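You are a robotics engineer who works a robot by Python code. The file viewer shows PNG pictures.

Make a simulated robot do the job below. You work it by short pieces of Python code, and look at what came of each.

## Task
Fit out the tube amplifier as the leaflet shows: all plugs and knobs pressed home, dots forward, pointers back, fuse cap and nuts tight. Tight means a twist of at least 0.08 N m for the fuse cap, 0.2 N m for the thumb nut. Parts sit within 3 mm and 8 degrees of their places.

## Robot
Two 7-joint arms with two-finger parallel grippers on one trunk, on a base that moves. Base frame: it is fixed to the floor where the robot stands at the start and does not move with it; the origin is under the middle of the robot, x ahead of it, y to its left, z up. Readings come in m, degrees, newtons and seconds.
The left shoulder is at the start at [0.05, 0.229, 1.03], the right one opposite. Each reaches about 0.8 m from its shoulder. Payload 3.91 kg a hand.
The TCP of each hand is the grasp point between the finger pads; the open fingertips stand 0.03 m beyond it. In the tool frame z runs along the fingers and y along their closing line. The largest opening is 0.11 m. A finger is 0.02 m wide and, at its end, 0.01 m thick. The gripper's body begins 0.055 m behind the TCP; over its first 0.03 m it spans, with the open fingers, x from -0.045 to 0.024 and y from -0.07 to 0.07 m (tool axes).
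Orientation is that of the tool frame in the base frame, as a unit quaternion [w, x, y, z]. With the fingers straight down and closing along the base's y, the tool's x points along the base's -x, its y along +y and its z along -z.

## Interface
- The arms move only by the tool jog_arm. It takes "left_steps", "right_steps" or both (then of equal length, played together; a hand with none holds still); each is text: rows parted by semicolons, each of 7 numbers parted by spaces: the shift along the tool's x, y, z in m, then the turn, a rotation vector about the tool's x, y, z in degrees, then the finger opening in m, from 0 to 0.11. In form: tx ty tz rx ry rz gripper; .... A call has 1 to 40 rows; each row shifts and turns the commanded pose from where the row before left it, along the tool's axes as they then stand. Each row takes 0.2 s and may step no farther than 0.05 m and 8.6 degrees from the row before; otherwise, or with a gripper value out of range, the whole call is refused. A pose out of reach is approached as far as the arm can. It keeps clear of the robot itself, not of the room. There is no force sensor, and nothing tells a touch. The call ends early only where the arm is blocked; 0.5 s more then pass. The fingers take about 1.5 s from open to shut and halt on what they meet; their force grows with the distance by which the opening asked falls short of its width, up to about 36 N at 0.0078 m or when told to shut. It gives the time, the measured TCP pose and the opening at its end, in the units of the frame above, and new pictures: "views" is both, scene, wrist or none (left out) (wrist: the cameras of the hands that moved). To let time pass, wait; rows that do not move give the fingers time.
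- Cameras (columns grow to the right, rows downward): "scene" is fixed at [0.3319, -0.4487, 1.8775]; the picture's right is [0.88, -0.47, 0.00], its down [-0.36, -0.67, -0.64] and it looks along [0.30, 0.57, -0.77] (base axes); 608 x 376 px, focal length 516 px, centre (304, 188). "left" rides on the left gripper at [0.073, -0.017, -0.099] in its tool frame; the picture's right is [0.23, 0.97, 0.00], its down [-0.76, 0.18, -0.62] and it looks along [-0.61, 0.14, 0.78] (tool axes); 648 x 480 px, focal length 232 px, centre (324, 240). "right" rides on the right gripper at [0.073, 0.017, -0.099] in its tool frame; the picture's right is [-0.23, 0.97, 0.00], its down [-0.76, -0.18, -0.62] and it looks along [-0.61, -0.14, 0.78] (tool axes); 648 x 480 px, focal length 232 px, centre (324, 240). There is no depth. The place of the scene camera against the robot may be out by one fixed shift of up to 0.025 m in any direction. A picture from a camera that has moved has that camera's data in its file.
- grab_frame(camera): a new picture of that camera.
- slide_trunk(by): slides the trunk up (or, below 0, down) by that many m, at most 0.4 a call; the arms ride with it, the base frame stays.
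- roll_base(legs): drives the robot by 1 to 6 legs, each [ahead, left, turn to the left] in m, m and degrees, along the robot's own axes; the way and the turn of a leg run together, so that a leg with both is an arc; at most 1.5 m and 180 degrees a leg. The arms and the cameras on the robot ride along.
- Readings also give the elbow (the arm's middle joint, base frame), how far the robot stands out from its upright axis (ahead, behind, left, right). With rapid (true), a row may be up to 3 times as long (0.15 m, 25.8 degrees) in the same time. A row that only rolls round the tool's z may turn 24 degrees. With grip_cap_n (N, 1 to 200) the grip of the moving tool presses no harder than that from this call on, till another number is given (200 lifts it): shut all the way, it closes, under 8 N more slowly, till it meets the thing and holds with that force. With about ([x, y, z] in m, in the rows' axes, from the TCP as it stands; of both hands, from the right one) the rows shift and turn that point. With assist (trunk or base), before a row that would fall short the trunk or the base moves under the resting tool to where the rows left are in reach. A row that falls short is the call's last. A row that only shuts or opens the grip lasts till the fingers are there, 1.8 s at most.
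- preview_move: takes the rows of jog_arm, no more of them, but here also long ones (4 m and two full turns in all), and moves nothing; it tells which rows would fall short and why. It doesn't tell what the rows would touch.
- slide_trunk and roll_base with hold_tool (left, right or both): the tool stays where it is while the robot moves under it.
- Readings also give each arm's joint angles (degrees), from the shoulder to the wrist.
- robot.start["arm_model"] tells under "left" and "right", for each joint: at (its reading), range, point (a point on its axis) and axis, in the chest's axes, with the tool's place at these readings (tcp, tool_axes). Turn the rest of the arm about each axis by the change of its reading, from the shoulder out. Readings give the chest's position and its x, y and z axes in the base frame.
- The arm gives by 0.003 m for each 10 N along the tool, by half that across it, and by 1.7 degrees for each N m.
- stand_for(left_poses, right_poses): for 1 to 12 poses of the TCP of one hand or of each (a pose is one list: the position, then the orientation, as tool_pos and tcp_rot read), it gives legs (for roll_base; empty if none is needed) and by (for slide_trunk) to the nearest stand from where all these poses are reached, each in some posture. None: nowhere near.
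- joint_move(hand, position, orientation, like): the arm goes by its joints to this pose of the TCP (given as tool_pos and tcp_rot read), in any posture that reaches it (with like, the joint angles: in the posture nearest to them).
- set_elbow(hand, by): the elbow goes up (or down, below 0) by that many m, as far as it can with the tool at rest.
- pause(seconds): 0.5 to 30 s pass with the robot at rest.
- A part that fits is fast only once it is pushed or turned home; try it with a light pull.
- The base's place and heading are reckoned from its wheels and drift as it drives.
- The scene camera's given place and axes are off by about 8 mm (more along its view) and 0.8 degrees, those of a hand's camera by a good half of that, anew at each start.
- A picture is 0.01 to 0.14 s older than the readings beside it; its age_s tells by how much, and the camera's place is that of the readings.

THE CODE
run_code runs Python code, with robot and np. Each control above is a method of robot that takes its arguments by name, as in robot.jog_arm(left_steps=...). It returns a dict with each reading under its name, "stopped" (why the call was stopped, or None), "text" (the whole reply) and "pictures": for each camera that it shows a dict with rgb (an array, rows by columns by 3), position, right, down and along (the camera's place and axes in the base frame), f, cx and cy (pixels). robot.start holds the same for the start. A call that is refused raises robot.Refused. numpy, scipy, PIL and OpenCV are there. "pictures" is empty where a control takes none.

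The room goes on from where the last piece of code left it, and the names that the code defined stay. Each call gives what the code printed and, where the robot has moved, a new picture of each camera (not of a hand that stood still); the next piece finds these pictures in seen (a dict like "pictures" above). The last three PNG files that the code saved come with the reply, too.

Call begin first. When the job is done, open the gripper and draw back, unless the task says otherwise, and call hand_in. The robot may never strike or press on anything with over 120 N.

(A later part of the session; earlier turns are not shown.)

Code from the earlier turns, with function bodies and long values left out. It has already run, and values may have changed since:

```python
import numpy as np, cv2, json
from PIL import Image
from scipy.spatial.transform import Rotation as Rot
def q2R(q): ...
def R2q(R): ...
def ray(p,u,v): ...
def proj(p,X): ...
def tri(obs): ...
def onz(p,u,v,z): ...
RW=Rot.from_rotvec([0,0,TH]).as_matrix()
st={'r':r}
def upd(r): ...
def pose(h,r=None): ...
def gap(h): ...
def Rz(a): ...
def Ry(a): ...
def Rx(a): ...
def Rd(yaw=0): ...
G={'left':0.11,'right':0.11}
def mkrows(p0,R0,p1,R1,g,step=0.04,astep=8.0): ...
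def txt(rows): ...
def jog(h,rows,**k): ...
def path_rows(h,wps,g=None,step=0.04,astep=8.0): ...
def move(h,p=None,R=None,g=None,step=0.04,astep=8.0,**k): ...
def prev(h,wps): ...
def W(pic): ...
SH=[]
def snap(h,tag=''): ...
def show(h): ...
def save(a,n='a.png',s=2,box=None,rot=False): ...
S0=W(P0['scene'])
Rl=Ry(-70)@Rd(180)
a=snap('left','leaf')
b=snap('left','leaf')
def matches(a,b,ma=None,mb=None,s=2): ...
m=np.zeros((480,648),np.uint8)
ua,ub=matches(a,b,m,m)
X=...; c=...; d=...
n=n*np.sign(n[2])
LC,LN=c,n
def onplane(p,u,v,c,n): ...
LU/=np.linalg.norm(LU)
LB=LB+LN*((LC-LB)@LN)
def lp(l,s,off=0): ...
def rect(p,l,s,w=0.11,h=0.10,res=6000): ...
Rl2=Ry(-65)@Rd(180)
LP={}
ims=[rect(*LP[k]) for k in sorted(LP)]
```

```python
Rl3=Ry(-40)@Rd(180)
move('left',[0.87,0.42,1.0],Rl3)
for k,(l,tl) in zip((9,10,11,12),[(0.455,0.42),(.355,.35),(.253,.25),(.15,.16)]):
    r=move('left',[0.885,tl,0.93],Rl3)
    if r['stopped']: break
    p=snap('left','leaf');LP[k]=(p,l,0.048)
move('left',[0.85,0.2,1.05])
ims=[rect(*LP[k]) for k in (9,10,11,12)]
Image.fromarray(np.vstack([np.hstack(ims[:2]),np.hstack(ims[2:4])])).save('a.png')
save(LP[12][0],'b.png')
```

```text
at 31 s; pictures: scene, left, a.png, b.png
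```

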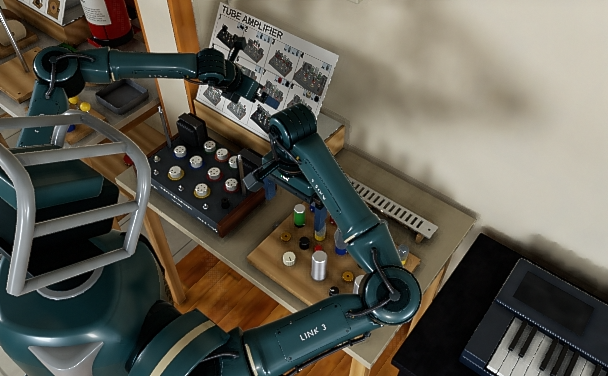

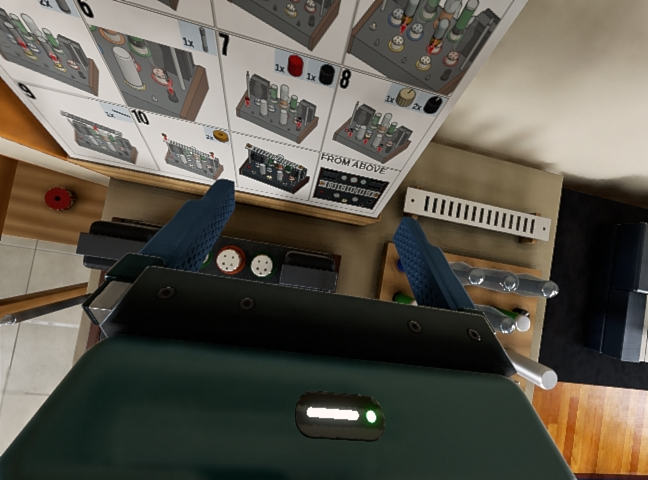

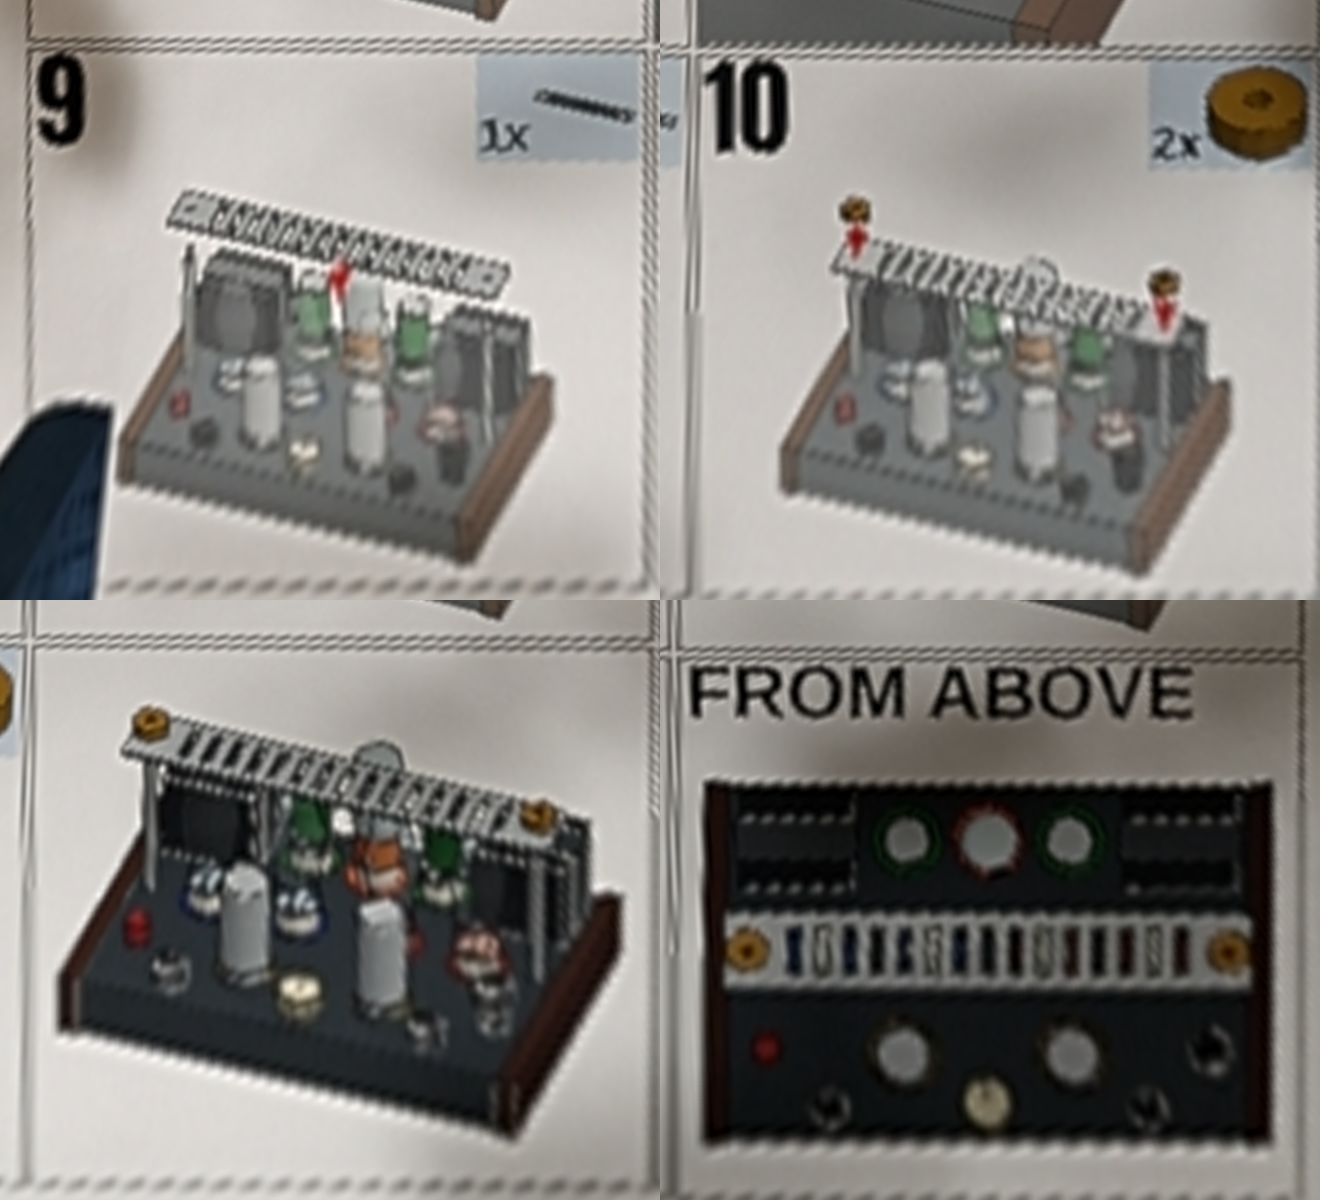

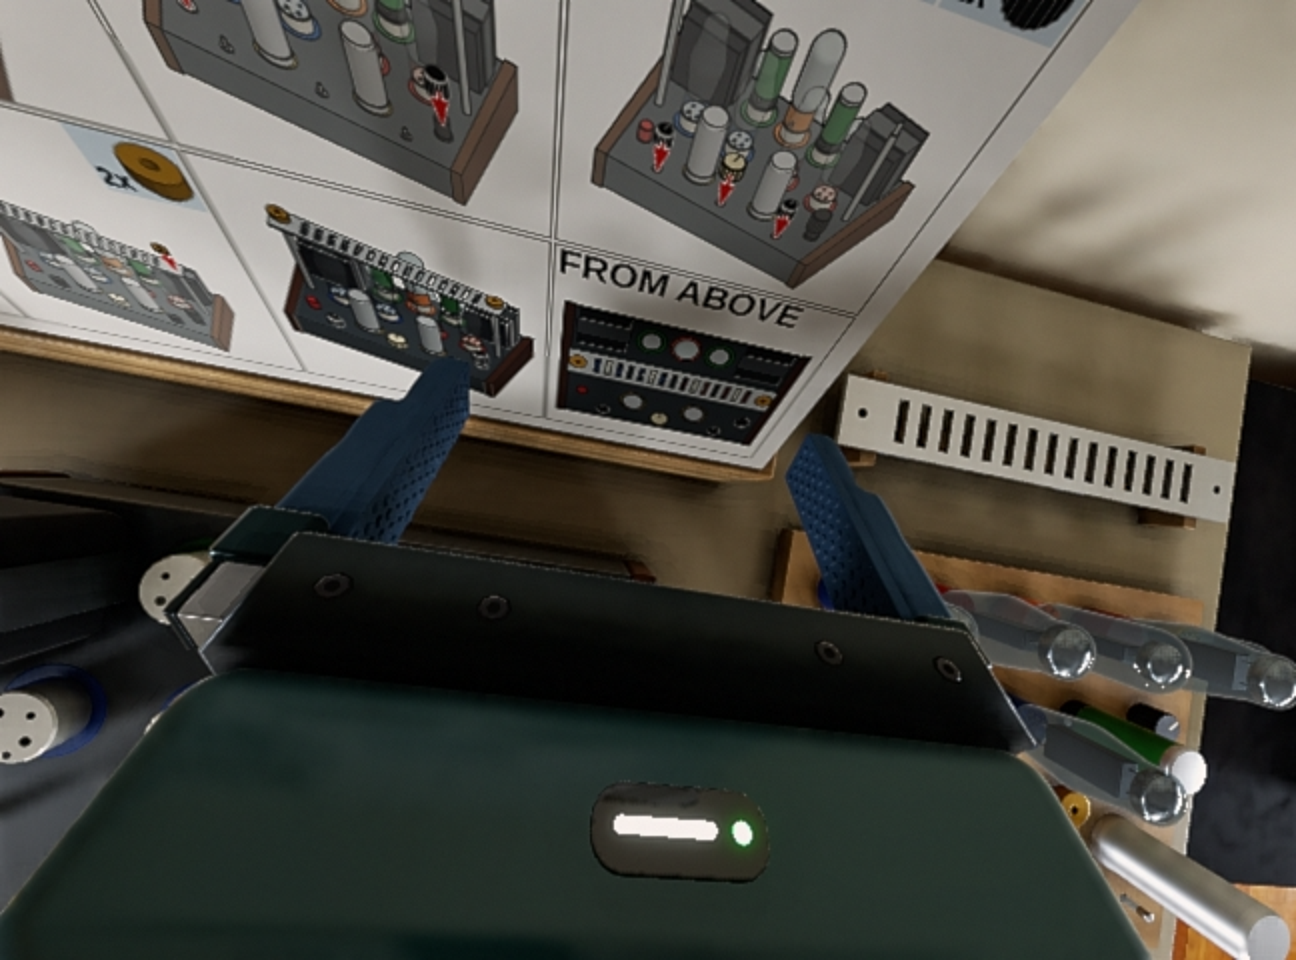

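```python
move('left',[0.68,0.25,1.10],Rd(180))
a=snap('left')
move('left',[0.55,0.32,1.06],Rd(180))
b=snap('left');show('left')
save(a,'a.png',1.5);save(b,'b.png',1.5)
print(st['r']['text'])
```

```text
left [0.5504 0.3197 1.0602] z [ 0.0086  0.0023 -1.    ] x [1.     0.001  0.0086] gap 0.1103 J [140.9, 73.1, -118.8, 120.1, -68.4, 100.6, 45.9]
time: 33.6
left_tool_pos: [0.3826, 0.5087, 1.0602]
left_tcp_rot: [-0.002, 0.98, 0.199, 0.004]
left_finger_gap: 0.1103
left_joint angles: [140.9, 73.1, -118.8, 120.1, -68.4, 100.6, 45.9]
left_elbow: [0.1034, 0.6045, 1.1857]
right_tool_pos: [0.6026, 0.1079, 1.1166]
right_tcp_rot: [-0.001, -0.194, 0.981, 0.001]
right_finger_gap: 0.1097
right_joint angles: [101.9, 33.8, -67.5, 103.3, -72.0, 115.3, -104.3]
right_elbow: [0.6223, -0.16, 1.1739]
left joints allow a turn about the tool's z of: [220.0, -130.0]
trunk travel left (down, up): [-0.33, 0.173]
robot x, y, heading: [0.1875, 0.0758, 22.5]
stands out: [0.445, 0.295, 0.588, 0.454]
chest position: [0.1871, 0.0768, 1.1104]
chest axes: [[0.9243, 0.3817, 0.0], [-0.3817, 0.9243, 0.0], [0.0, 0.0, 1.0]]
at 34 s; pictures: scene, left, a.png, b.png
```

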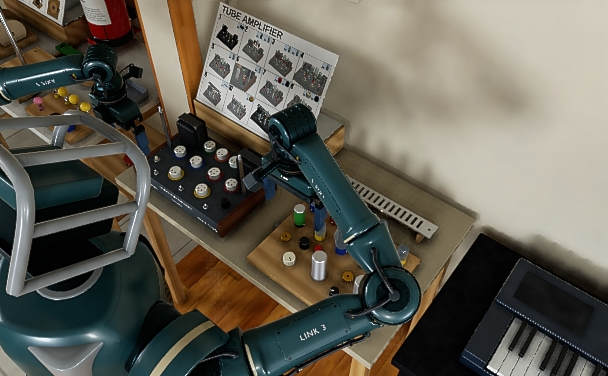

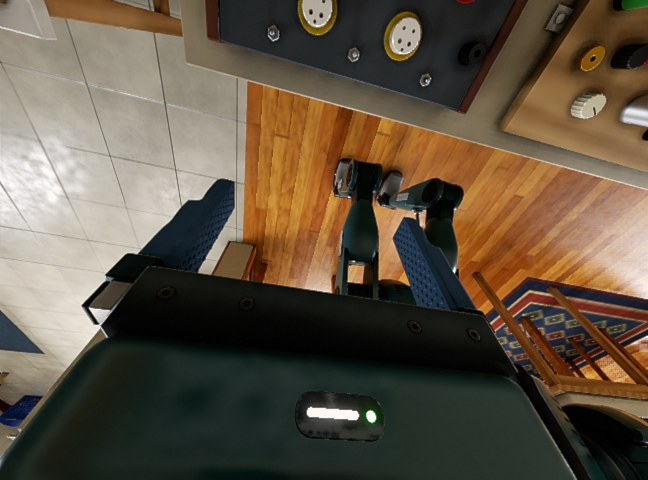

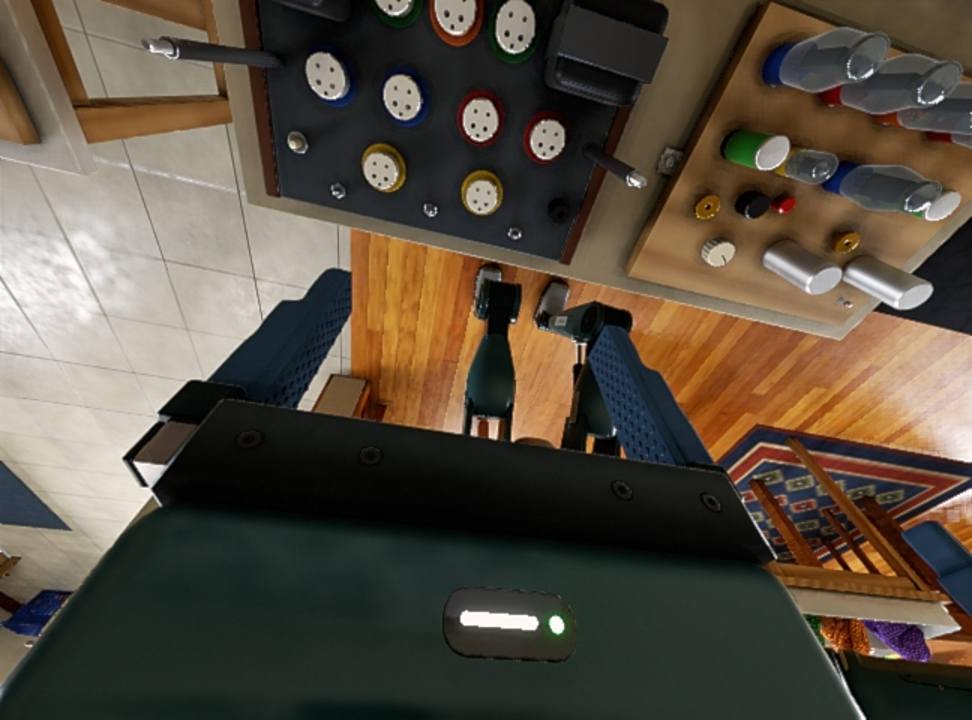

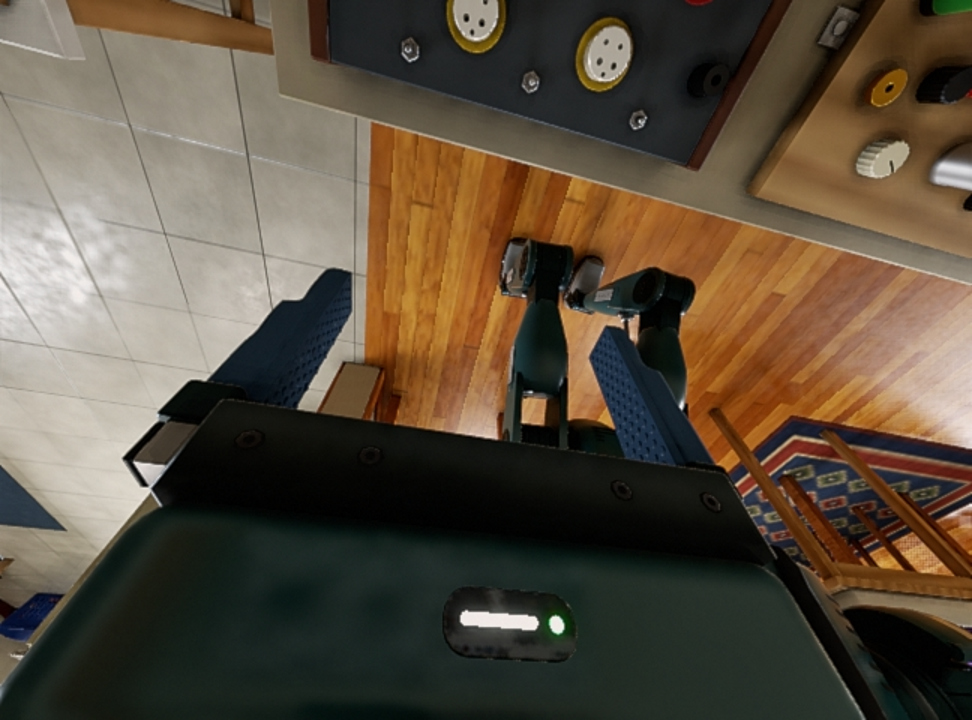

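```python
print('Lknee',tri([(a,503/1.5,283/1.5),(b,549/1.5,242/1.5)]))
print('Rknee',tri([(a,612/1.5,306/1.5),(b,668/1.5,270/1.5)]))
print('Ltoe',tri([(a,489/1.5,265/1.5),(b,519/1.5,238/1.5)]))
print('table FL',tri([(a,247/1.5,203/1.5),(b,279/1.5,96/1.5)]))
print('board FL',tri([(a,626/1.5,272/1.5),(b,749/1.5,191/1.5)]))
print('amp FR',tri([(a,571/1.5,264/1.5),(b,698/1.5,170/1.5)]))
print('shaft mid',tri([(a,431/1.5,210/1.5),(b,531/1.5,82/1.5)]))
print('ysock R',tri([(a,482/1.5,195/1.5),(b,608/1.5,54/1.5)]))
print('fuse holder',tri([(a,560/1.5,210/1.5),(b,714/1.5,79/1.5)]))
print('cream',tri([(a,722/1.5,253/1.5),(b,892/1.5,158/1.5)]))
def bp(p,R): return list(RW@np.array(p))+list(R2q(RW@R))
for h in ('left','right'):
  for yaw in (0,180):
    ps=[bp(p,Rd(yaw)) for p in ([0.63,0.42,0.83],[0.73,0.46,1.0],[0.8,0.35,0.88],[0.8,0.35,1.02],[0.64,-0.31,0.78],[0.83,-0.31,0.82],[0.83,-0.31,0.95],[0.64,0.0,0.78])]
    print(h,yaw,robot.stand_for(**{h+'_poses':ps})['text'])
```

```text
Lknee (array([0.3962, 0.1456, 0.4155]), [0.0035, 0.0035])
Rknee (array([ 0.3914, -0.1473,  0.3992]), [0.0042, 0.0042])
Ltoe (array([0.2686, 0.147 , 0.0221]), [0.0007, 0.0007])
table FL (array([0.5695, 0.5354, 0.7269]), [0.0004, 0.0004])
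board FL (array([0.5991, 0.0328, 0.7384]), [0.002, 0.002])
amp FR (array([0.6071, 0.1252, 0.7813]), [0.0009, 0.0009])
shaft mid (array([0.6337, 0.3022, 0.791 ]), [0.0007, 0.0007])
ysock R (array([0.6632, 0.2507, 0.7994]), [0.0004, 0.0004])
fuse holder (array([0.6683, 0.1657, 0.8052]), [0.0008, 0.0008])
cream (array([ 0.6588, -0.0585,  0.7686]), [0.0003, 0.0003])
left 0 legs: [[0.075, -0.075, 0.0], [0.0, 0.0, -60.0]]
by: 0.1
left 180 legs: [[0.075, -0.075, 0.0], [0.0, 0.0, -60.0]]
by: 0.1
right 0 legs: [[0.15, 0.225, 0.0], [0.0, 0.0, 15.0]]
by: 0.0
right 180 legs: [[0.15, 0.225, 0.0], [0.0, 0.0, 15.0]]
by: 0.0
at 34 s; pictures: scene
```

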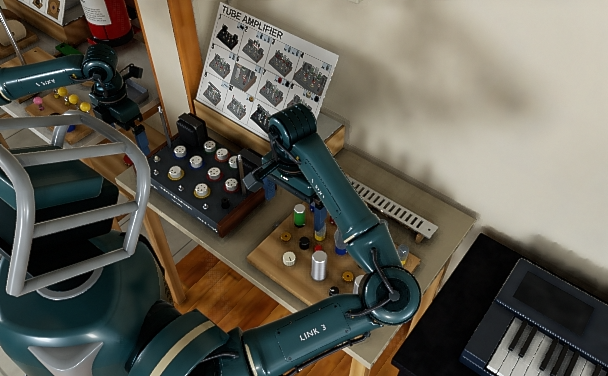

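```python
from scipy.optimize import least_squares
AM=robot.start['arm_model']
def fk(h,q,full=False):
    m=AM[h];R=np.eye(3);t=np.zeros(3);pts=[]
    for i in range(7):
        ax=np.array(m['axis'][i]);ax=ax/np.linalg.norm(ax);pt=np.array(m['point'][i])
        pts.append(R@pt+t)
        Ri=Rot.from_rotvec(ax*np.radians(q[i]-m['at'][i])).as_matrix()
        t=t+R@(pt-Ri@pt);R=R@Ri
    p=R@np.array(m['tcp'])+t;Rt=R@np.array(m['tool_axes']).T
    return (p,Rt,pts) if full else (p,Rt)
rr=st['r']
for h in('left','right'):
    p,R=fk(h,rr[h+'_joint angles']);C=np.array(rr['chest axes']).T
    print(C@p+rr['chest position'],rr[h+'_tool_pos'])
def ik_margin(h,p,q0=None):
    # tool straight down, yaw free; maximise the margin to limits
    m=AM[h];lo,hi=np.array(m['range']).T
    def f(q):
        a,R=fk(h,list(q)+[0]);
        mg=np.minimum(q-lo[:6],hi[:6]-q)
        return np.r_[(a-p)*1000,R[:2,2]*200,np.maximum(0,25-mg)*0.05]
    s=least_squares(f,np.array([70,35,-60,80,-70,80.]),bounds=(lo[:6],hi[:6]))
    return np.linalg.norm(s.fun[:5]),np.minimum(s.x-lo[:6],hi[:6]-s.x).min(),s.x
pts=dict(knobL=[0.635,0.39,0.83],jewel=[0.66,0.44,0.83],nutL=[0.73,0.46,0.98],backL=[0.8,0.35,0.88],backLhi=[0.8,0.35,1.02],fusecap=[0.668,0.165,.83],fuse=[0.63,-0.31,0.78],yel=[0.84,-0.3,0.82],yelhi=[0.84,-0.3,0.95],cream=[0.66,-0.06,0.78],creamhi=[0.66,0.05,1.04],guard=[0.95,-0.1,0.79])
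for (bd,bl,hd,zc) in [(0.33,0.28,0,1.15),(0.33,0.32,0,1.15),(0.33,0.28,15,1.15),(0.33,0.30,10,1.10)]:
    print(bd,bl,hd,zc)
    for k,p in pts.items():
        e,mg,q=ik_margin('right',Rz(-hd)@(np.array(p)-[bd,bl,zc]))
        print('  ',k,round(e,1),round(mg),q.round())
```

```text
[0.3821 0.5092 1.0607] [0.3826, 0.5087, 1.0602]
[0.6026 0.1071 1.1171] [0.6026, 0.1079, 1.1166]
0.33 0.28 0 1.15
   knobL 0.0 19 [  67.   -4.  -93.   94. -113.   90.]
   jewel 0.0 10 [  66.  -13.  -91.   79. -114.   90.]
   nutL 0.0 5 [ 94. -18. -90.  64. -86.  90.]
   backL 0.0 23 [  79.   -0.  -90.   70. -100.   86.]
   backLhi 0.0 23 [101.  -0. -93.  71. -79.  90.]
   fusecap 0.0 23 [  61.   39.  -85.  121. -116.   90.]
   fuse 0.0 55 [ 41.  92. -77.  86. -85.  54.]
   yel 0.0 32 [ 73.  53. -89.  34. -85.  74.]
   yelhi 0.0 25 [ 87.  59. -86.  45. -92.  90.]
   cream 0.0 26 [  49.   76.  -80.  118. -114.   68.]
   creamhi 0.0 13 [ 120.   63. -105.  131.  -73.   90.]
   guard 1.7 6 [ 73.  18. -84.   8. -93.  74.]
0.33 0.32 0 1.15
   knobL 0.0 25 [  67.    4.  -94.  102. -113.   90.]
   jewel 0.0 18 [  66.   -5.  -91.   88. -113.   90.]
   nutL 0.0 13 [ 94. -10. -90.  75. -86.  90.]
   backL 0.0 25 [  76.    7.  -85.   78. -105.   90.]
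   backLhi 0.0 25 [101.   7. -93.  79. -79.  90.]
   fusecap 0.0 21 [  57.   46.  -80.  123. -117.   90.]
   fuse 0.0 57 [ 43.  90. -78.  76. -80.  55.]
   yel 6.2 6 [ 73.  43. -85.   8. -85.  75.]
   yelhi 0.0 24 [  94.   52. -110.   26.  -74.   85.]
   cream 0.0 30 [  47.   80.  -79.  114. -111.   65.]
   creamhi 0.0 14 [ 130.   69. -117.  130.  -73.   90.]
   guard 9.9 6 [ 73.  21. -80.   8. -96.  72.]
0.33 0.28 15 1.15
   knobL 0.0 25 [  67.   12.  -92.  107. -114.   90.]
   jewel 0.0 25 [  67.    4.  -90.   93. -113.   90.]
   nutL 0.0 25 [ 95.   2. -92.  82. -85.  88.]
   backL 0.0 25 [  75.   21.  -84.   89. -104.   90.]
   backLhi 0.0 25 [101.  22. -94.  90. -80.  90.]
   fusecap 0.0 11 [  48.   57.  -74.  133. -120.   90.]
   fuse 0.0 39 [ 41. 108. -99.  89. -64.  36.]
   yel 0.0 46 [ 54.  80. -76.  52. -81.  69.]
   yelhi 0.0 26 [ 73.  87. -73.  60. -90.  89.]
   cream 0.0 18 [ -26.  107.  -29.  126. -115.   36.]
   creamhi 0.0 2 [ 143.   88. -123.  142.  -73.  101.]
   guard 0.0 46 [ 70.  57. -92.  52. -87.  69.]
0.33 0.3 10 1.1
   knobL 0.0 25 [  76.   10.  -93.  110. -105.   90.]
   jewel 0.0 25 [  76.    2.  -91.   96. -104.   90.]
   nutL 0.0 22 [102.  -1. -92.  80. -78.  90.]
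   backL 0.0 25 [ 85.  18. -88.  88. -95.  90.]
   backLhi 0.0 25 [111.  17. -98.  85. -70.  90.]
   fusecap 0.0 10 [  66.   57.  -82.  134. -108.   90.]
   fuse 0.0 38 [ 46. 109. -89.  89. -71.  50.]
   yel 0.0 35 [ 66.  74. -75.  47. -89.  80.]
   yelhi 0.0 25 [ 117.   75. -122.   50.  -81.   90.]
   cream 0.0 17 [ -18.  112.  -27.  127. -100.   41.]
   creamhi 0.0 10 [ 147.   79. -120.  134.  -64.  102.]
   guard 0.0 40 [ 78.  52. -93.  48. -87.  75.]
at 34 s; pictures: none, as the robot has not moved
```

```python
print('other table corner',onz(SH[0],562,156,0.73),onz(SH[0],648,172,0.73),'rod',onz(S0,28,70,0.76))
print('thing behind',onz(b,230,243,0.4),onz(b,262,250,0.0))
move('left',[0.56,0.2,1.10],Rd(90))
r=upd(robot.slide_trunk(by=0.03))
def basepose(r=None):
    r=r or st['r'];x,y,h=r['robot x, y, heading'];p=RW.T@[x,y,0];return p[0],p[1],h-22.9
def goto(d,l,hd):
    bd,bl,bh=basepose();v=Rz(-bh)@[d-bd,l-bl,0]
    legs=[[0,float(v[1]),0],[float(v[0]),0,0]]
    if abs(hd-bh)>0.5: legs.append([0,0,float(hd-bh)])
    r=upd(robot.roll_base(legs=legs));print(r['stopped'],basepose());return r
r=goto(0.315,0.275,8)
print(r['text'])
```

```text
other table corner [0.5645 0.6902 0.73  ] [0.5517 0.9108 0.73  ] rod [0.6758 1.1325 0.76  ]
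thing behind [-0.0619  0.5839  0.4   ] [-0.437   0.5106  0.    ]
None (np.float64(0.317766246197226), np.float64(0.2770881317879276), 7.800000000000001)
time: 42.0
left_tool_pos: [0.3846, 0.7385, 1.1293]
left_tcp_rot: [0.004, 0.87, -0.492, 0.0]
left_finger_gap: 0.1103
left_joint angles: [133.3, 51.8, -105.4, 115.7, -57.8, 96.3, -27.6]
left_elbow: [0.1234, 0.8792, 1.275]
right_tool_pos: [0.5896, 0.4701, 1.1467]
right_tcp_rot: [0.0, -0.265, 0.964, 0.0]
right_finger_gap: 0.1097
right_joint angles: [102.2, 33.7, -67.6, 103.1, -71.9, 115.4, -104.4]
right_elbow: [0.6492, 0.204, 1.2007]
trunk travel left (down, up): [-0.358, 0.145]
robot x, y, heading: [0.1849, 0.3789, 30.7]
stands out: [0.441, 0.295, 0.526, 0.454]
chest position: [0.1834, 0.3783, 1.1386]
chest axes: [[0.8593, 0.5114, -0.0002], [-0.5114, 0.8593, 0.0001], [0.0002, 0.0, 1.0]]
at 42 s; pictures: scene, right, left
```

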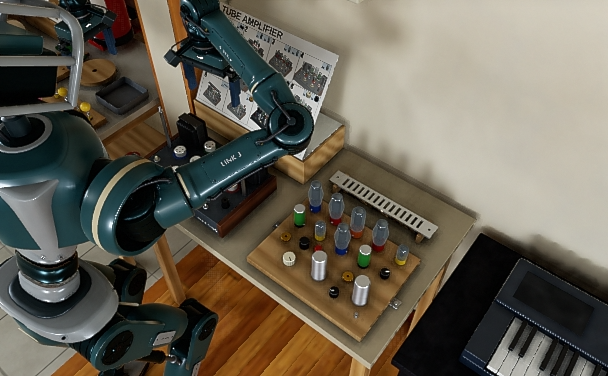

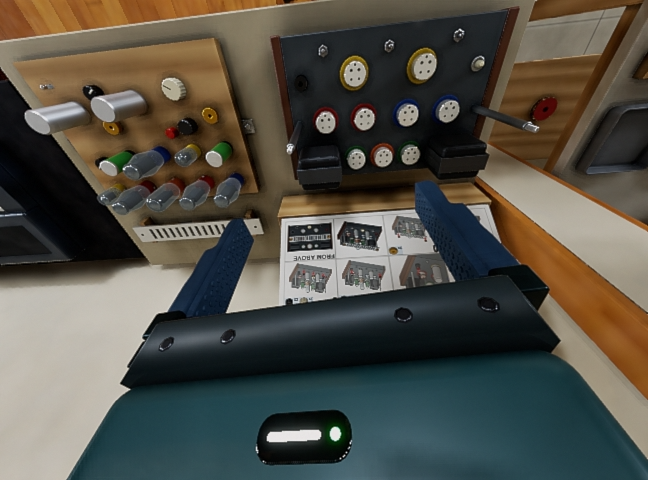

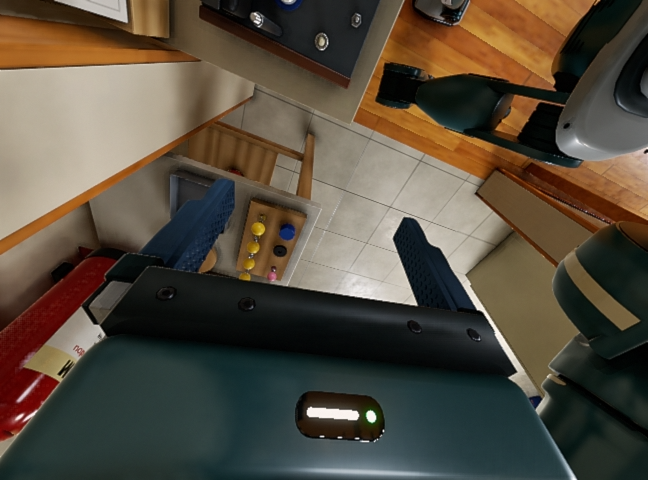

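```python
move('right',[0.68,0.25,1.08],Rd(0))
def rv(R): return np.degrees(Rot.from_matrix(R).as_rotvec())
p0=np.array([0.68,0.25,1.08])
def rep(t):
    p,R=pose('right');print(t,((p-p0)*1000).round(2),rv(R@Rd(0).T).round(2),st['r']['time'],st['r']['right_joint angles'],st['r']['chest position'])
rep('arr')
for i in range(2):
    upd(robot.pause(seconds=0.5));rep('pause')
for i in range(3):
    jog('right',[[0,0,0,0,0,0,0.11]]);rep('zero')
for i in range(4):
    jog('right',[[0.001,0,0,0,0,0,0.11]]);rep('x+1')
for i in range(4):
    jog('right',[[0,0,0.0005,0,0,0,0.11]]);rep('z+.5')
for i in range(4):
    move('right',p0,Rd(0));rep('goto')
```

```text
arr [ 0.24 -1.95 -0.4 ] [ 0.    0.   -0.17] 43.0 [106.3, 30.9, -82.2, 113.9, -70.4, 98.8, -86.5] [0.1831, 0.3805, 1.1375]
pause [ 0.29 -2.08  0.  ] [ 0.02  0.11 -0.17] 43.5 [106.2, 31.0, -82.1, 113.8, -70.3, 98.8, -86.6] [0.183, 0.3806, 1.1375]
pause [ 0.38 -2.12  0.  ] [ 0.05  0.22 -0.17] 44.0 [106.2, 31.0, -82.1, 113.8, -70.3, 98.8, -86.7] [0.183, 0.3806, 1.1375]
zero [ 0.38 -2.12  0.  ] [ 0.05  0.22 -0.17] 44.2 [106.2, 31.0, -82.1, 113.8, -70.3, 98.8, -86.7] [0.183, 0.3806, 1.1375]
zero [ 0.38 -2.12  0.  ] [ 0.02  0.11 -0.17] 44.5 [106.2, 31.0, -82.1, 113.8, -70.3, 98.8, -86.7] [0.183, 0.3806, 1.1375]
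zero [ 0.38 -2.12  0.  ] [ 0.02  0.11 -0.17] 44.8 [106.2, 31.0, -82.1, 113.8, -70.3, 98.8, -86.7] [0.183, 0.3806, 1.1375]
x+1 [-1.33 -1.28  0.2 ] [ 0.02  0.11 -0.17] 45.3 [106.2, 31.1, -82.1, 114.1, -70.3, 98.8, -86.6] [0.183, 0.3806, 1.1375]
x+1 [-2.23 -1.88  0.1 ] [ 0.02  0.11 -0.17] 45.8 [106.3, 31.1, -82.0, 114.3, -70.2, 98.8, -86.2] [0.183, 0.3806, 1.1375]
x+1 [-3.26 -0.47 -0.2 ] [ 0.02  0.11 -0.17] 46.3 [106.3, 30.9, -82.0, 114.3, -70.2, 98.8, -86.1] [0.183, 0.3806, 1.1375]
x+1 [-4.74 -1.14  0.3 ] [ 0.02  0.11 -0.17] 46.7 [106.3, 31.0, -81.9, 114.6, -70.1, 98.8, -86.0] [0.183, 0.3806, 1.1375]
z+.5 [-4.74 -1.14  0.4 ] [ 0.02  0.11 -0.17] 47.0 [106.3, 31.0, -81.9, 114.6, -70.1, 98.8, -86.0] [0.183, 0.3806, 1.1375]
z+.5 [-3.71 -1.26 -0.6 ] [ 0.02  0.11 -0.17] 47.5 [106.2, 31.1, -82.0, 114.6, -70.2, 98.7, -86.0] [0.183, 0.3806, 1.1375]
z+.5 [-4.07 -1.1  -1.  ] [ 0.05  0.22 -0.17] 48.0 [106.2, 30.9, -82.0, 114.6, -70.2, 98.6, -85.8] [0.183, 0.3806, 1.1375]
z+.5 [-3.34  0.65 -2.6 ] [ 0.02  0.11 -0.17] 48.4 [106.1, 30.9, -82.1, 114.7, -70.3, 98.6, -85.8] [0.183, 0.3806, 1.1375]
goto [-0.13 -0.49  0.2 ] [ 0.05  0.22 -0.17] 49.1 [107.0, 31.1, -82.9, 113.8, -69.9, 98.2, -86.9] [0.183, 0.3806, 1.1378]
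goto [-0.39 -0.6   0.  ] [-0.25 -0.07  0.42] 49.5 [107.1, 30.9, -83.0, 113.9, -70.1, 98.4, -87.1] [0.183, 0.3806, 1.1378]
goto [-0.16 -0.58  0.9 ] [ 0.13 -0.49 -0.06] 50.1 [107.1, 30.9, -82.9, 114.2, -70.4, 98.0, -86.5] [0.183, 0.3806, 1.1378]
goto [-1.24  0.74 -0.6 ] [ 0.05  0.22 -0.17] 50.6 [106.9, 30.7, -83.0, 113.8, -70.1, 98.1, -86.6] [0.183, 0.3806, 1.1378]
at 51 s; pictures: scene, right
```

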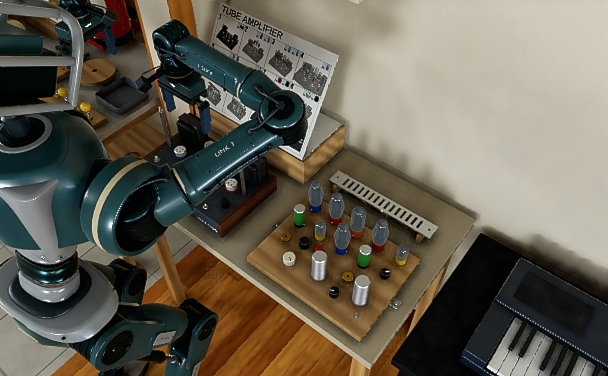

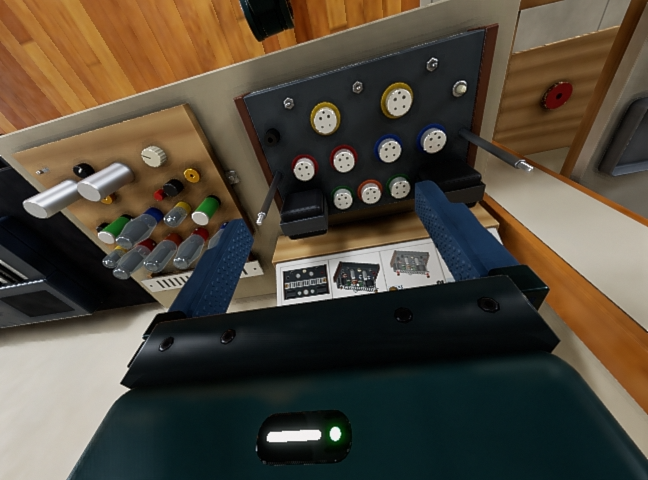

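```python
CMD={h:pose(h) for h in('left','right')}
HIST={'left':[],'right':[]}
def apply_rows(p,R,rows):
    for r_ in rows:
        p=p+R@np.array(r_[:3]);R=R@Rot.from_rotvec(np.radians(r_[3:6])).as_matrix()
    return p,R
def jog(h,rows,log=True,**k):
    for i in range(0,len(rows),40):
        rs=[[round(float(x),6) for x in r_] for r_ in rows[i:i+40]]
        r=upd(robot.jog_arm(**{h+'_steps':txt(rs)},**k))
        CMD[h]=apply_rows(*CMD[h],rs)
        G[h]=rs[-1][6]
        if r['stopped']:
            print('STOPPED',r['stopped']);CMD[h]=pose(h);HIST[h].clear()
            raise RuntimeError('stopped: '+str(r['stopped']))
    if log: HIST[h].append((CMD[h],pose(h)))
    return r
def path_rows(h,wps,g=None,step=0.04,astep=8.0):
    p,R=CMD[h];rows=[]
    g=G[h] if g is None else g
    for p1,R1 in wps:
        p1=p if p1 is None else np.array(p1,float);R1=R if R1 is None else R1
        rows+=mkrows(p,R,p1,R1,g,step,astep);p,R=p1,R1
    return rows
def err(h):
    p,R=pose(h);return ((p-CMD[h][0])*1000).round(1),rv(R@CMD[h][1].T).round(2)
def snap(h,tag=''):
    r=robot.grab_frame(camera=h)
    p=W(r['pictures'][h]);p['hand']=h;p['tag']=tag
    if h!='scene':
        p['tp'],p['tR']=pose(h);p['gap']=gap(h);p['cp'],p['cR']=CMD[h];p['q']=st['r'][h+'_joint angles']
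    p['id']=len(SH);SH.append(p);return p
def still(h,n=2): return [[0,0,0,0,0,0,G[h]]]*n
def go(h,p=None,R=None,g=None,step=0.04,astep=8.0,settle=2,**k):
    rows=path_rows(h,[(p,R)],g,step,astep)
    return jog(h,rows+[[0,0,0,0,0,0,rows[-1][6]]]*settle,**k)
go('left',[0.52,0.58,1.13])
CAL=[]
for p,R in [([0.72,0.30,1.01],Rd(0)),([0.72,0.30,1.01],Rd(45)),([0.72,0.30,1.01],Rd(-45)),([0.72,0.30,1.01],Rd(-90)),([0.72,0.30,1.01],Rd(-135)),([0.70,0.30,1.01],Rd(-180))]:
    print(prev('right',[(p,R)]))
```

```text
every row is in reach
every row is in reach
every row is in reach
every row is in reach
every row is in reach
every row is in reach
at 52 s; pictures: scene, left
```

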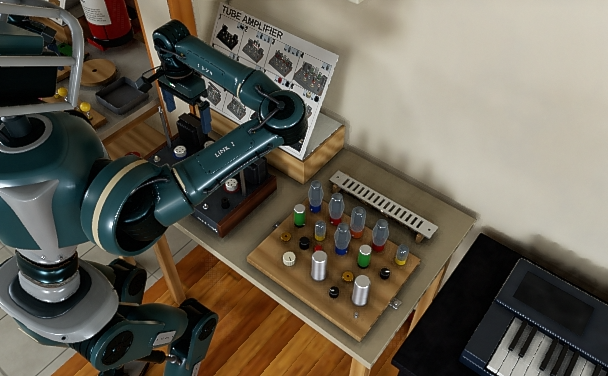

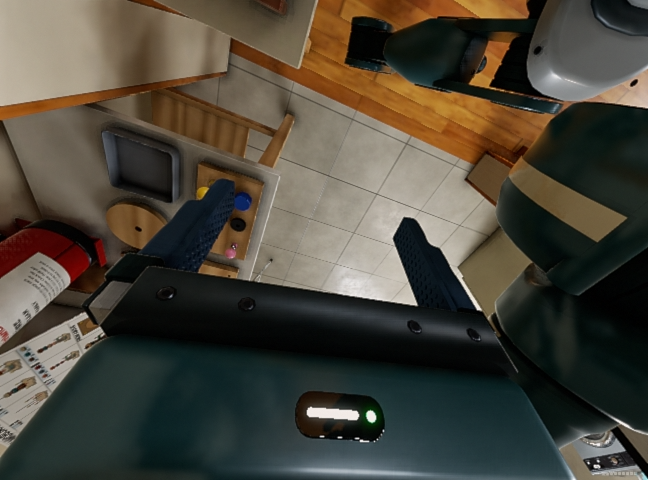

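```python
go('right',[0.70,0.30,1.02],Rd(0))
CAL.append(snap('right','cal'));print(err('right'))
for p,R in [([0.70,0.30,0.93],Rd(0)),([0.70,0.30,0.93],Rd(45)),([0.70,0.30,0.93],Rd(-45)),([0.70,0.30,0.93],Rd(-90)),([0.70,0.30,0.93],Rd(-135)),([0.70,0.30,0.93],Rd(-180)),([0.69,0.30,1.0],Rd(-180)),([0.70,0.30,1.0],Rd(-90)),([0.74,0.30,0.93],Rd(0))]:
    go('right',p,R);CAL.append(snap('right','cal'));print(err('right'),st['r']['right_joint angles'])
save(CAL[1],'a.png',3,(100,0,548,300));save(CAL[6],'b.png',3,(100,0,548,300))
```

```text
(array([ 0.7, -1.2, -1.3]), array([-0.07,  0.25, -0.17]))
(array([-1.4,  1.1, -0.9]), array([ 0.05,  0.22, -0.17])) [92.7, 22.0, -96.4, 108.6, -89.2, 84.1, -85.7]
(array([ 1.7, -1.5,  0.5]), array([-0.13,  0.09,  0.5 ])) [92.1, 22.3, -95.7, 108.5, -89.6, 84.8, -131.4]
(array([ 1.6, -1.6,  0.1]), array([0.06, 0.1 , 0.09])) [91.7, 22.3, -95.7, 108.5, -90.0, 84.7, -41.1]
(array([ 2.3, -1.1, -1. ]), array([ 0.06,  0.32, -0.22])) [93.0, 22.4, -96.5, 108.4, -88.8, 84.0, 3.7]
(array([ 1.5, -0.7,  0.2]), array([-0.16,  0.2 ,  0.08])) [92.8, 22.1, -96.3, 108.5, -89.1, 84.4, 48.9]
(array([ 1.8, -1.1,  0.6]), array([0.05, 0.22, 0.06])) [92.9, 22.2, -96.8, 108.5, -89.1, 83.8, 93.9]
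(array([ 1.8,  0.3, -0.9]), array([0.02, 0.11, 0.17])) [99.2, 22.2, -90.6, 109.4, -81.0, 89.8, 94.8]
(array([ 0.3,  0. , -0.6]), array([-0.25, -0.03,  0.2 ])) [95.2, 22.2, -86.4, 107.9, -83.8, 94.0, 3.6]
(array([ 0.8, -0.2, -0.7]), array([-0.34,  0.07,  0.53])) [88.0, 21.9, -91.2, 100.2, -92.1, 88.7, -94.2]
at 71 s; pictures: scene, right, a.png, b.png
```

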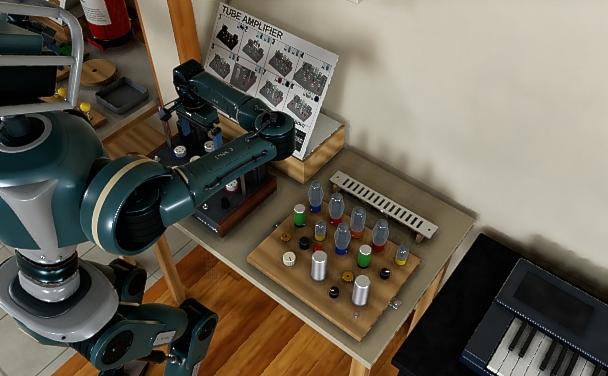

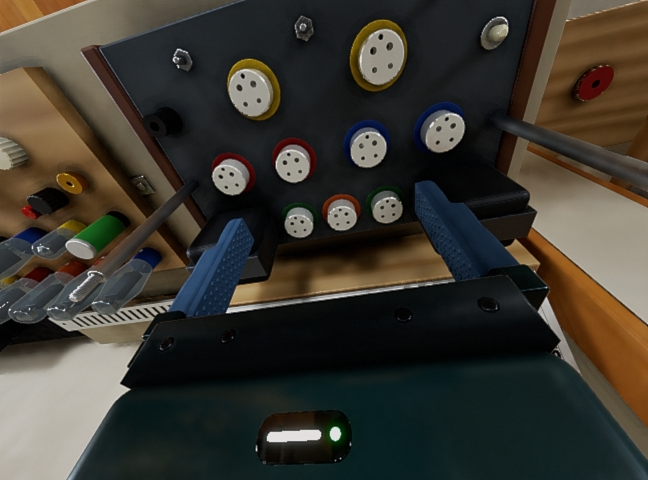

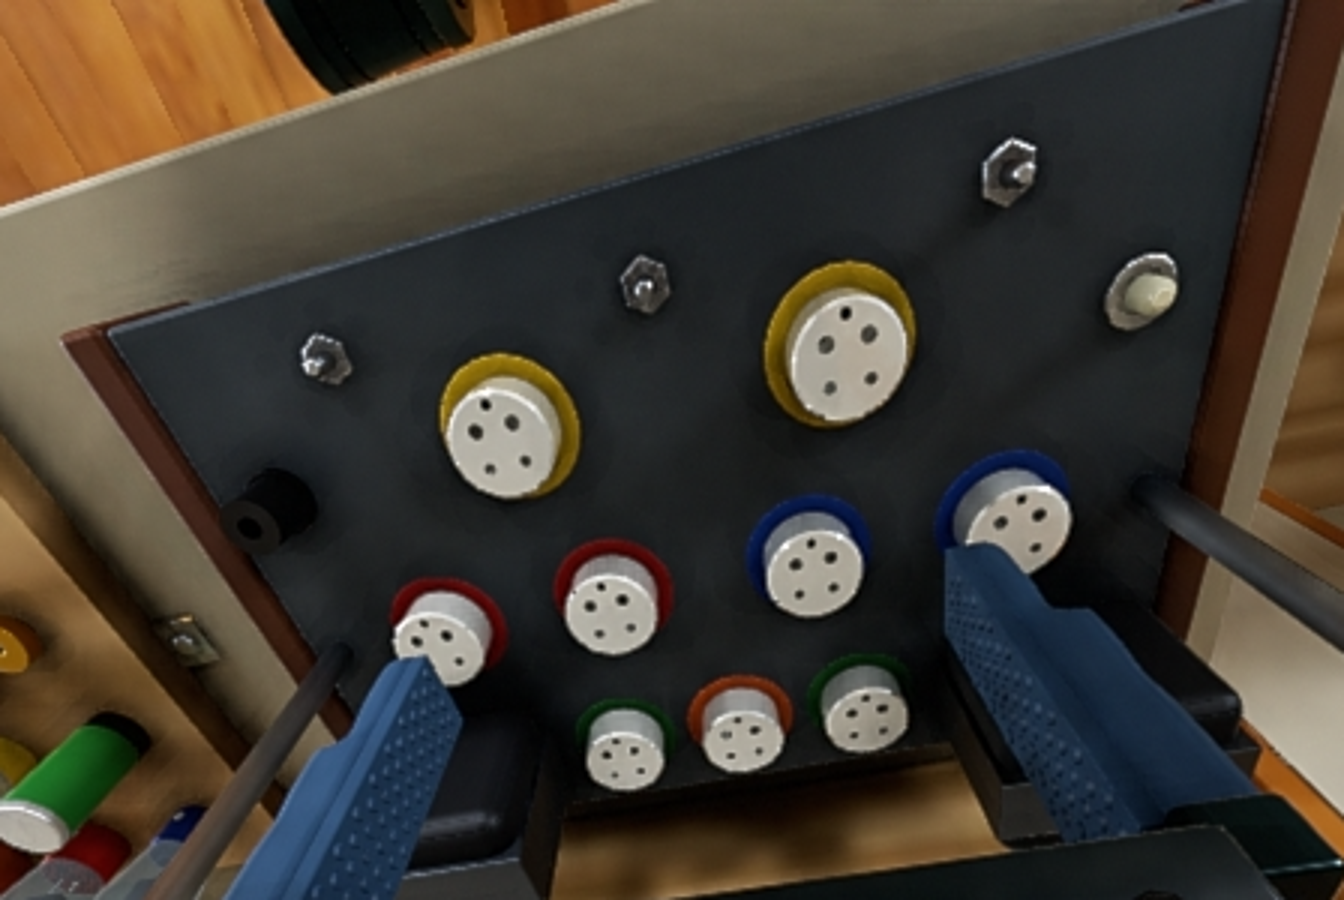

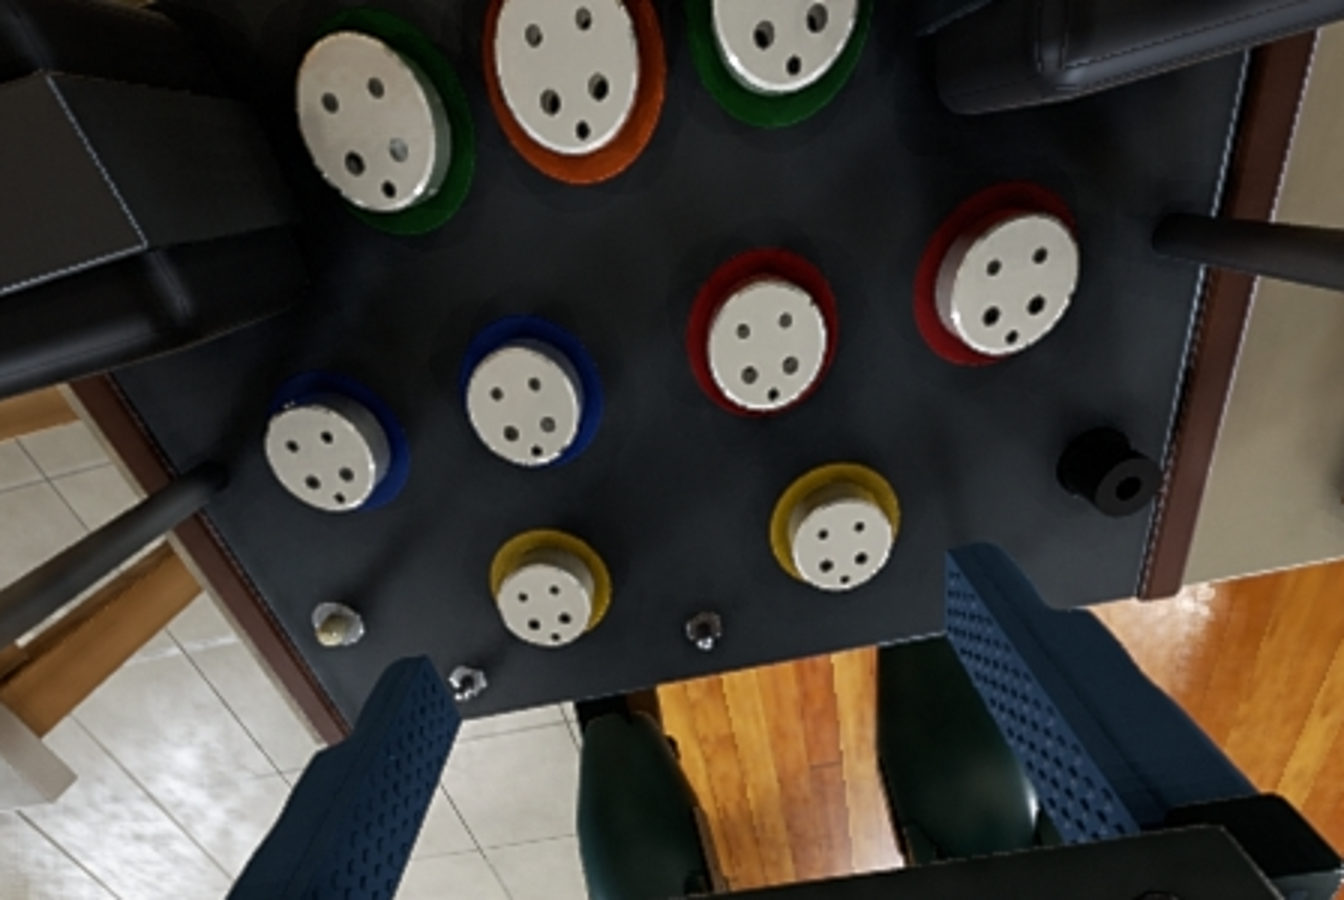

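```python
for p,R in [([0.72,0.30,0.95],Ry(-25)@Rd(0)),([0.72,0.30,0.95],Ry(20)@Rd(0)),([0.72,0.27,0.97],Rx(-20)@Rd(0)),([0.72,0.33,0.97],Rx(20)@Rd(0)),([0.70,0.30,0.88],Rd(0))]:
    t=prev('right',[(p,R)])
    if 'every row' not in t: print(t);continue
    go('right',p,R);CAL.append(snap('right','cal'));print(err('right'),st['r']['right_joint angles'])
go('right',[0.70,0.30,1.02],Rd(0))
A,B=CAL[1],CAL[6]
def uvc(x,y): return (100+x/3,y/3)
for n,pa,pb in [('yR',(502,447),(842,545)),('yL',(848,362),(545,607)),('r2',(611,616),(766,352)),('b2',(814,575),(523,410)),('o',(743,740),(566,62)),('gL',(866,718),(365,125)),('fuse',(251,526),(1128,488))]:
    print(n,tri([(A,*uvc(*pa)),(B,*uvc(*pb))]))
def rectz(p,c,z,w,h,res):
    xx,yy=np.meshgrid(np.arange(int(w*res))+.5,np.arange(int(h*res))+.5)
    X=np.stack([c[0]+h/2-yy/res,c[1]+w/2-xx/res,np.full_like(xx,z)],-1)
    uv=proj(p,X.reshape(-1,3)).reshape(*xx.shape,2).astype(np.float32)-0.5
    return cv2.remap(p['rgb'],uv[...,0],uv[...,1],cv2.INTER_CUBIC)
save(np.vstack([rectz(CAL[i],(0.72,0.3),0.80,0.36,0.24,3000) for i in (9,6)]),'a.png',1)
```

```text
(array([ 1.2, -0.3, -0.1]), array([0.13, 0.11, 0.05])) [93.5, 21.0, -96.6, 119.1, -113.7, 90.6, -73.1]
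(array([ 0.7, -0.9, -1. ]), array([0.1 , 0.19, 0.04])) [85.5, 20.3, -86.0, 90.3, -74.2, 96.4, -100.9]
(array([ 1.2, -0.9,  0.8]), array([-0.14, -0.1 ,  0.33])) [101.1, 15.0, -100.2, 99.1, -80.6, 101.3, -90.0]
(array([ 1.1,  0.1, -0.7]), array([ 0.23, -0.04,  0.31])) [91.4, 28.9, -89.2, 109.5, -87.7, 70.8, -91.9]
(array([ 0.5, -2.4,  0.9]), array([-0.02, -0.11,  0.28])) [88.8, 21.6, -100.7, 107.4, -94.6, 79.7, -86.0]
yR (array([0.675 , 0.2546, 0.829 ]), [0.002, 0.002])
yL (array([0.6749, 0.3507, 0.8295]), [0.0024, 0.0024])
r2 (array([0.7333, 0.2697, 0.8307]), [0.0019, 0.0019])
b2 (array([0.7338, 0.3359, 0.8299]), [0.0021, 0.0021])
o (array([0.7967, 0.3027, 0.8289]), [0.002, 0.002])
gL (array([0.7971, 0.3489, 0.8279]), [0.0018, 0.0018])
fuse (array([0.6779, 0.1765, 0.836 ]), [0.002, 0.002])
at 79 s; pictures: scene, right, a.png
```

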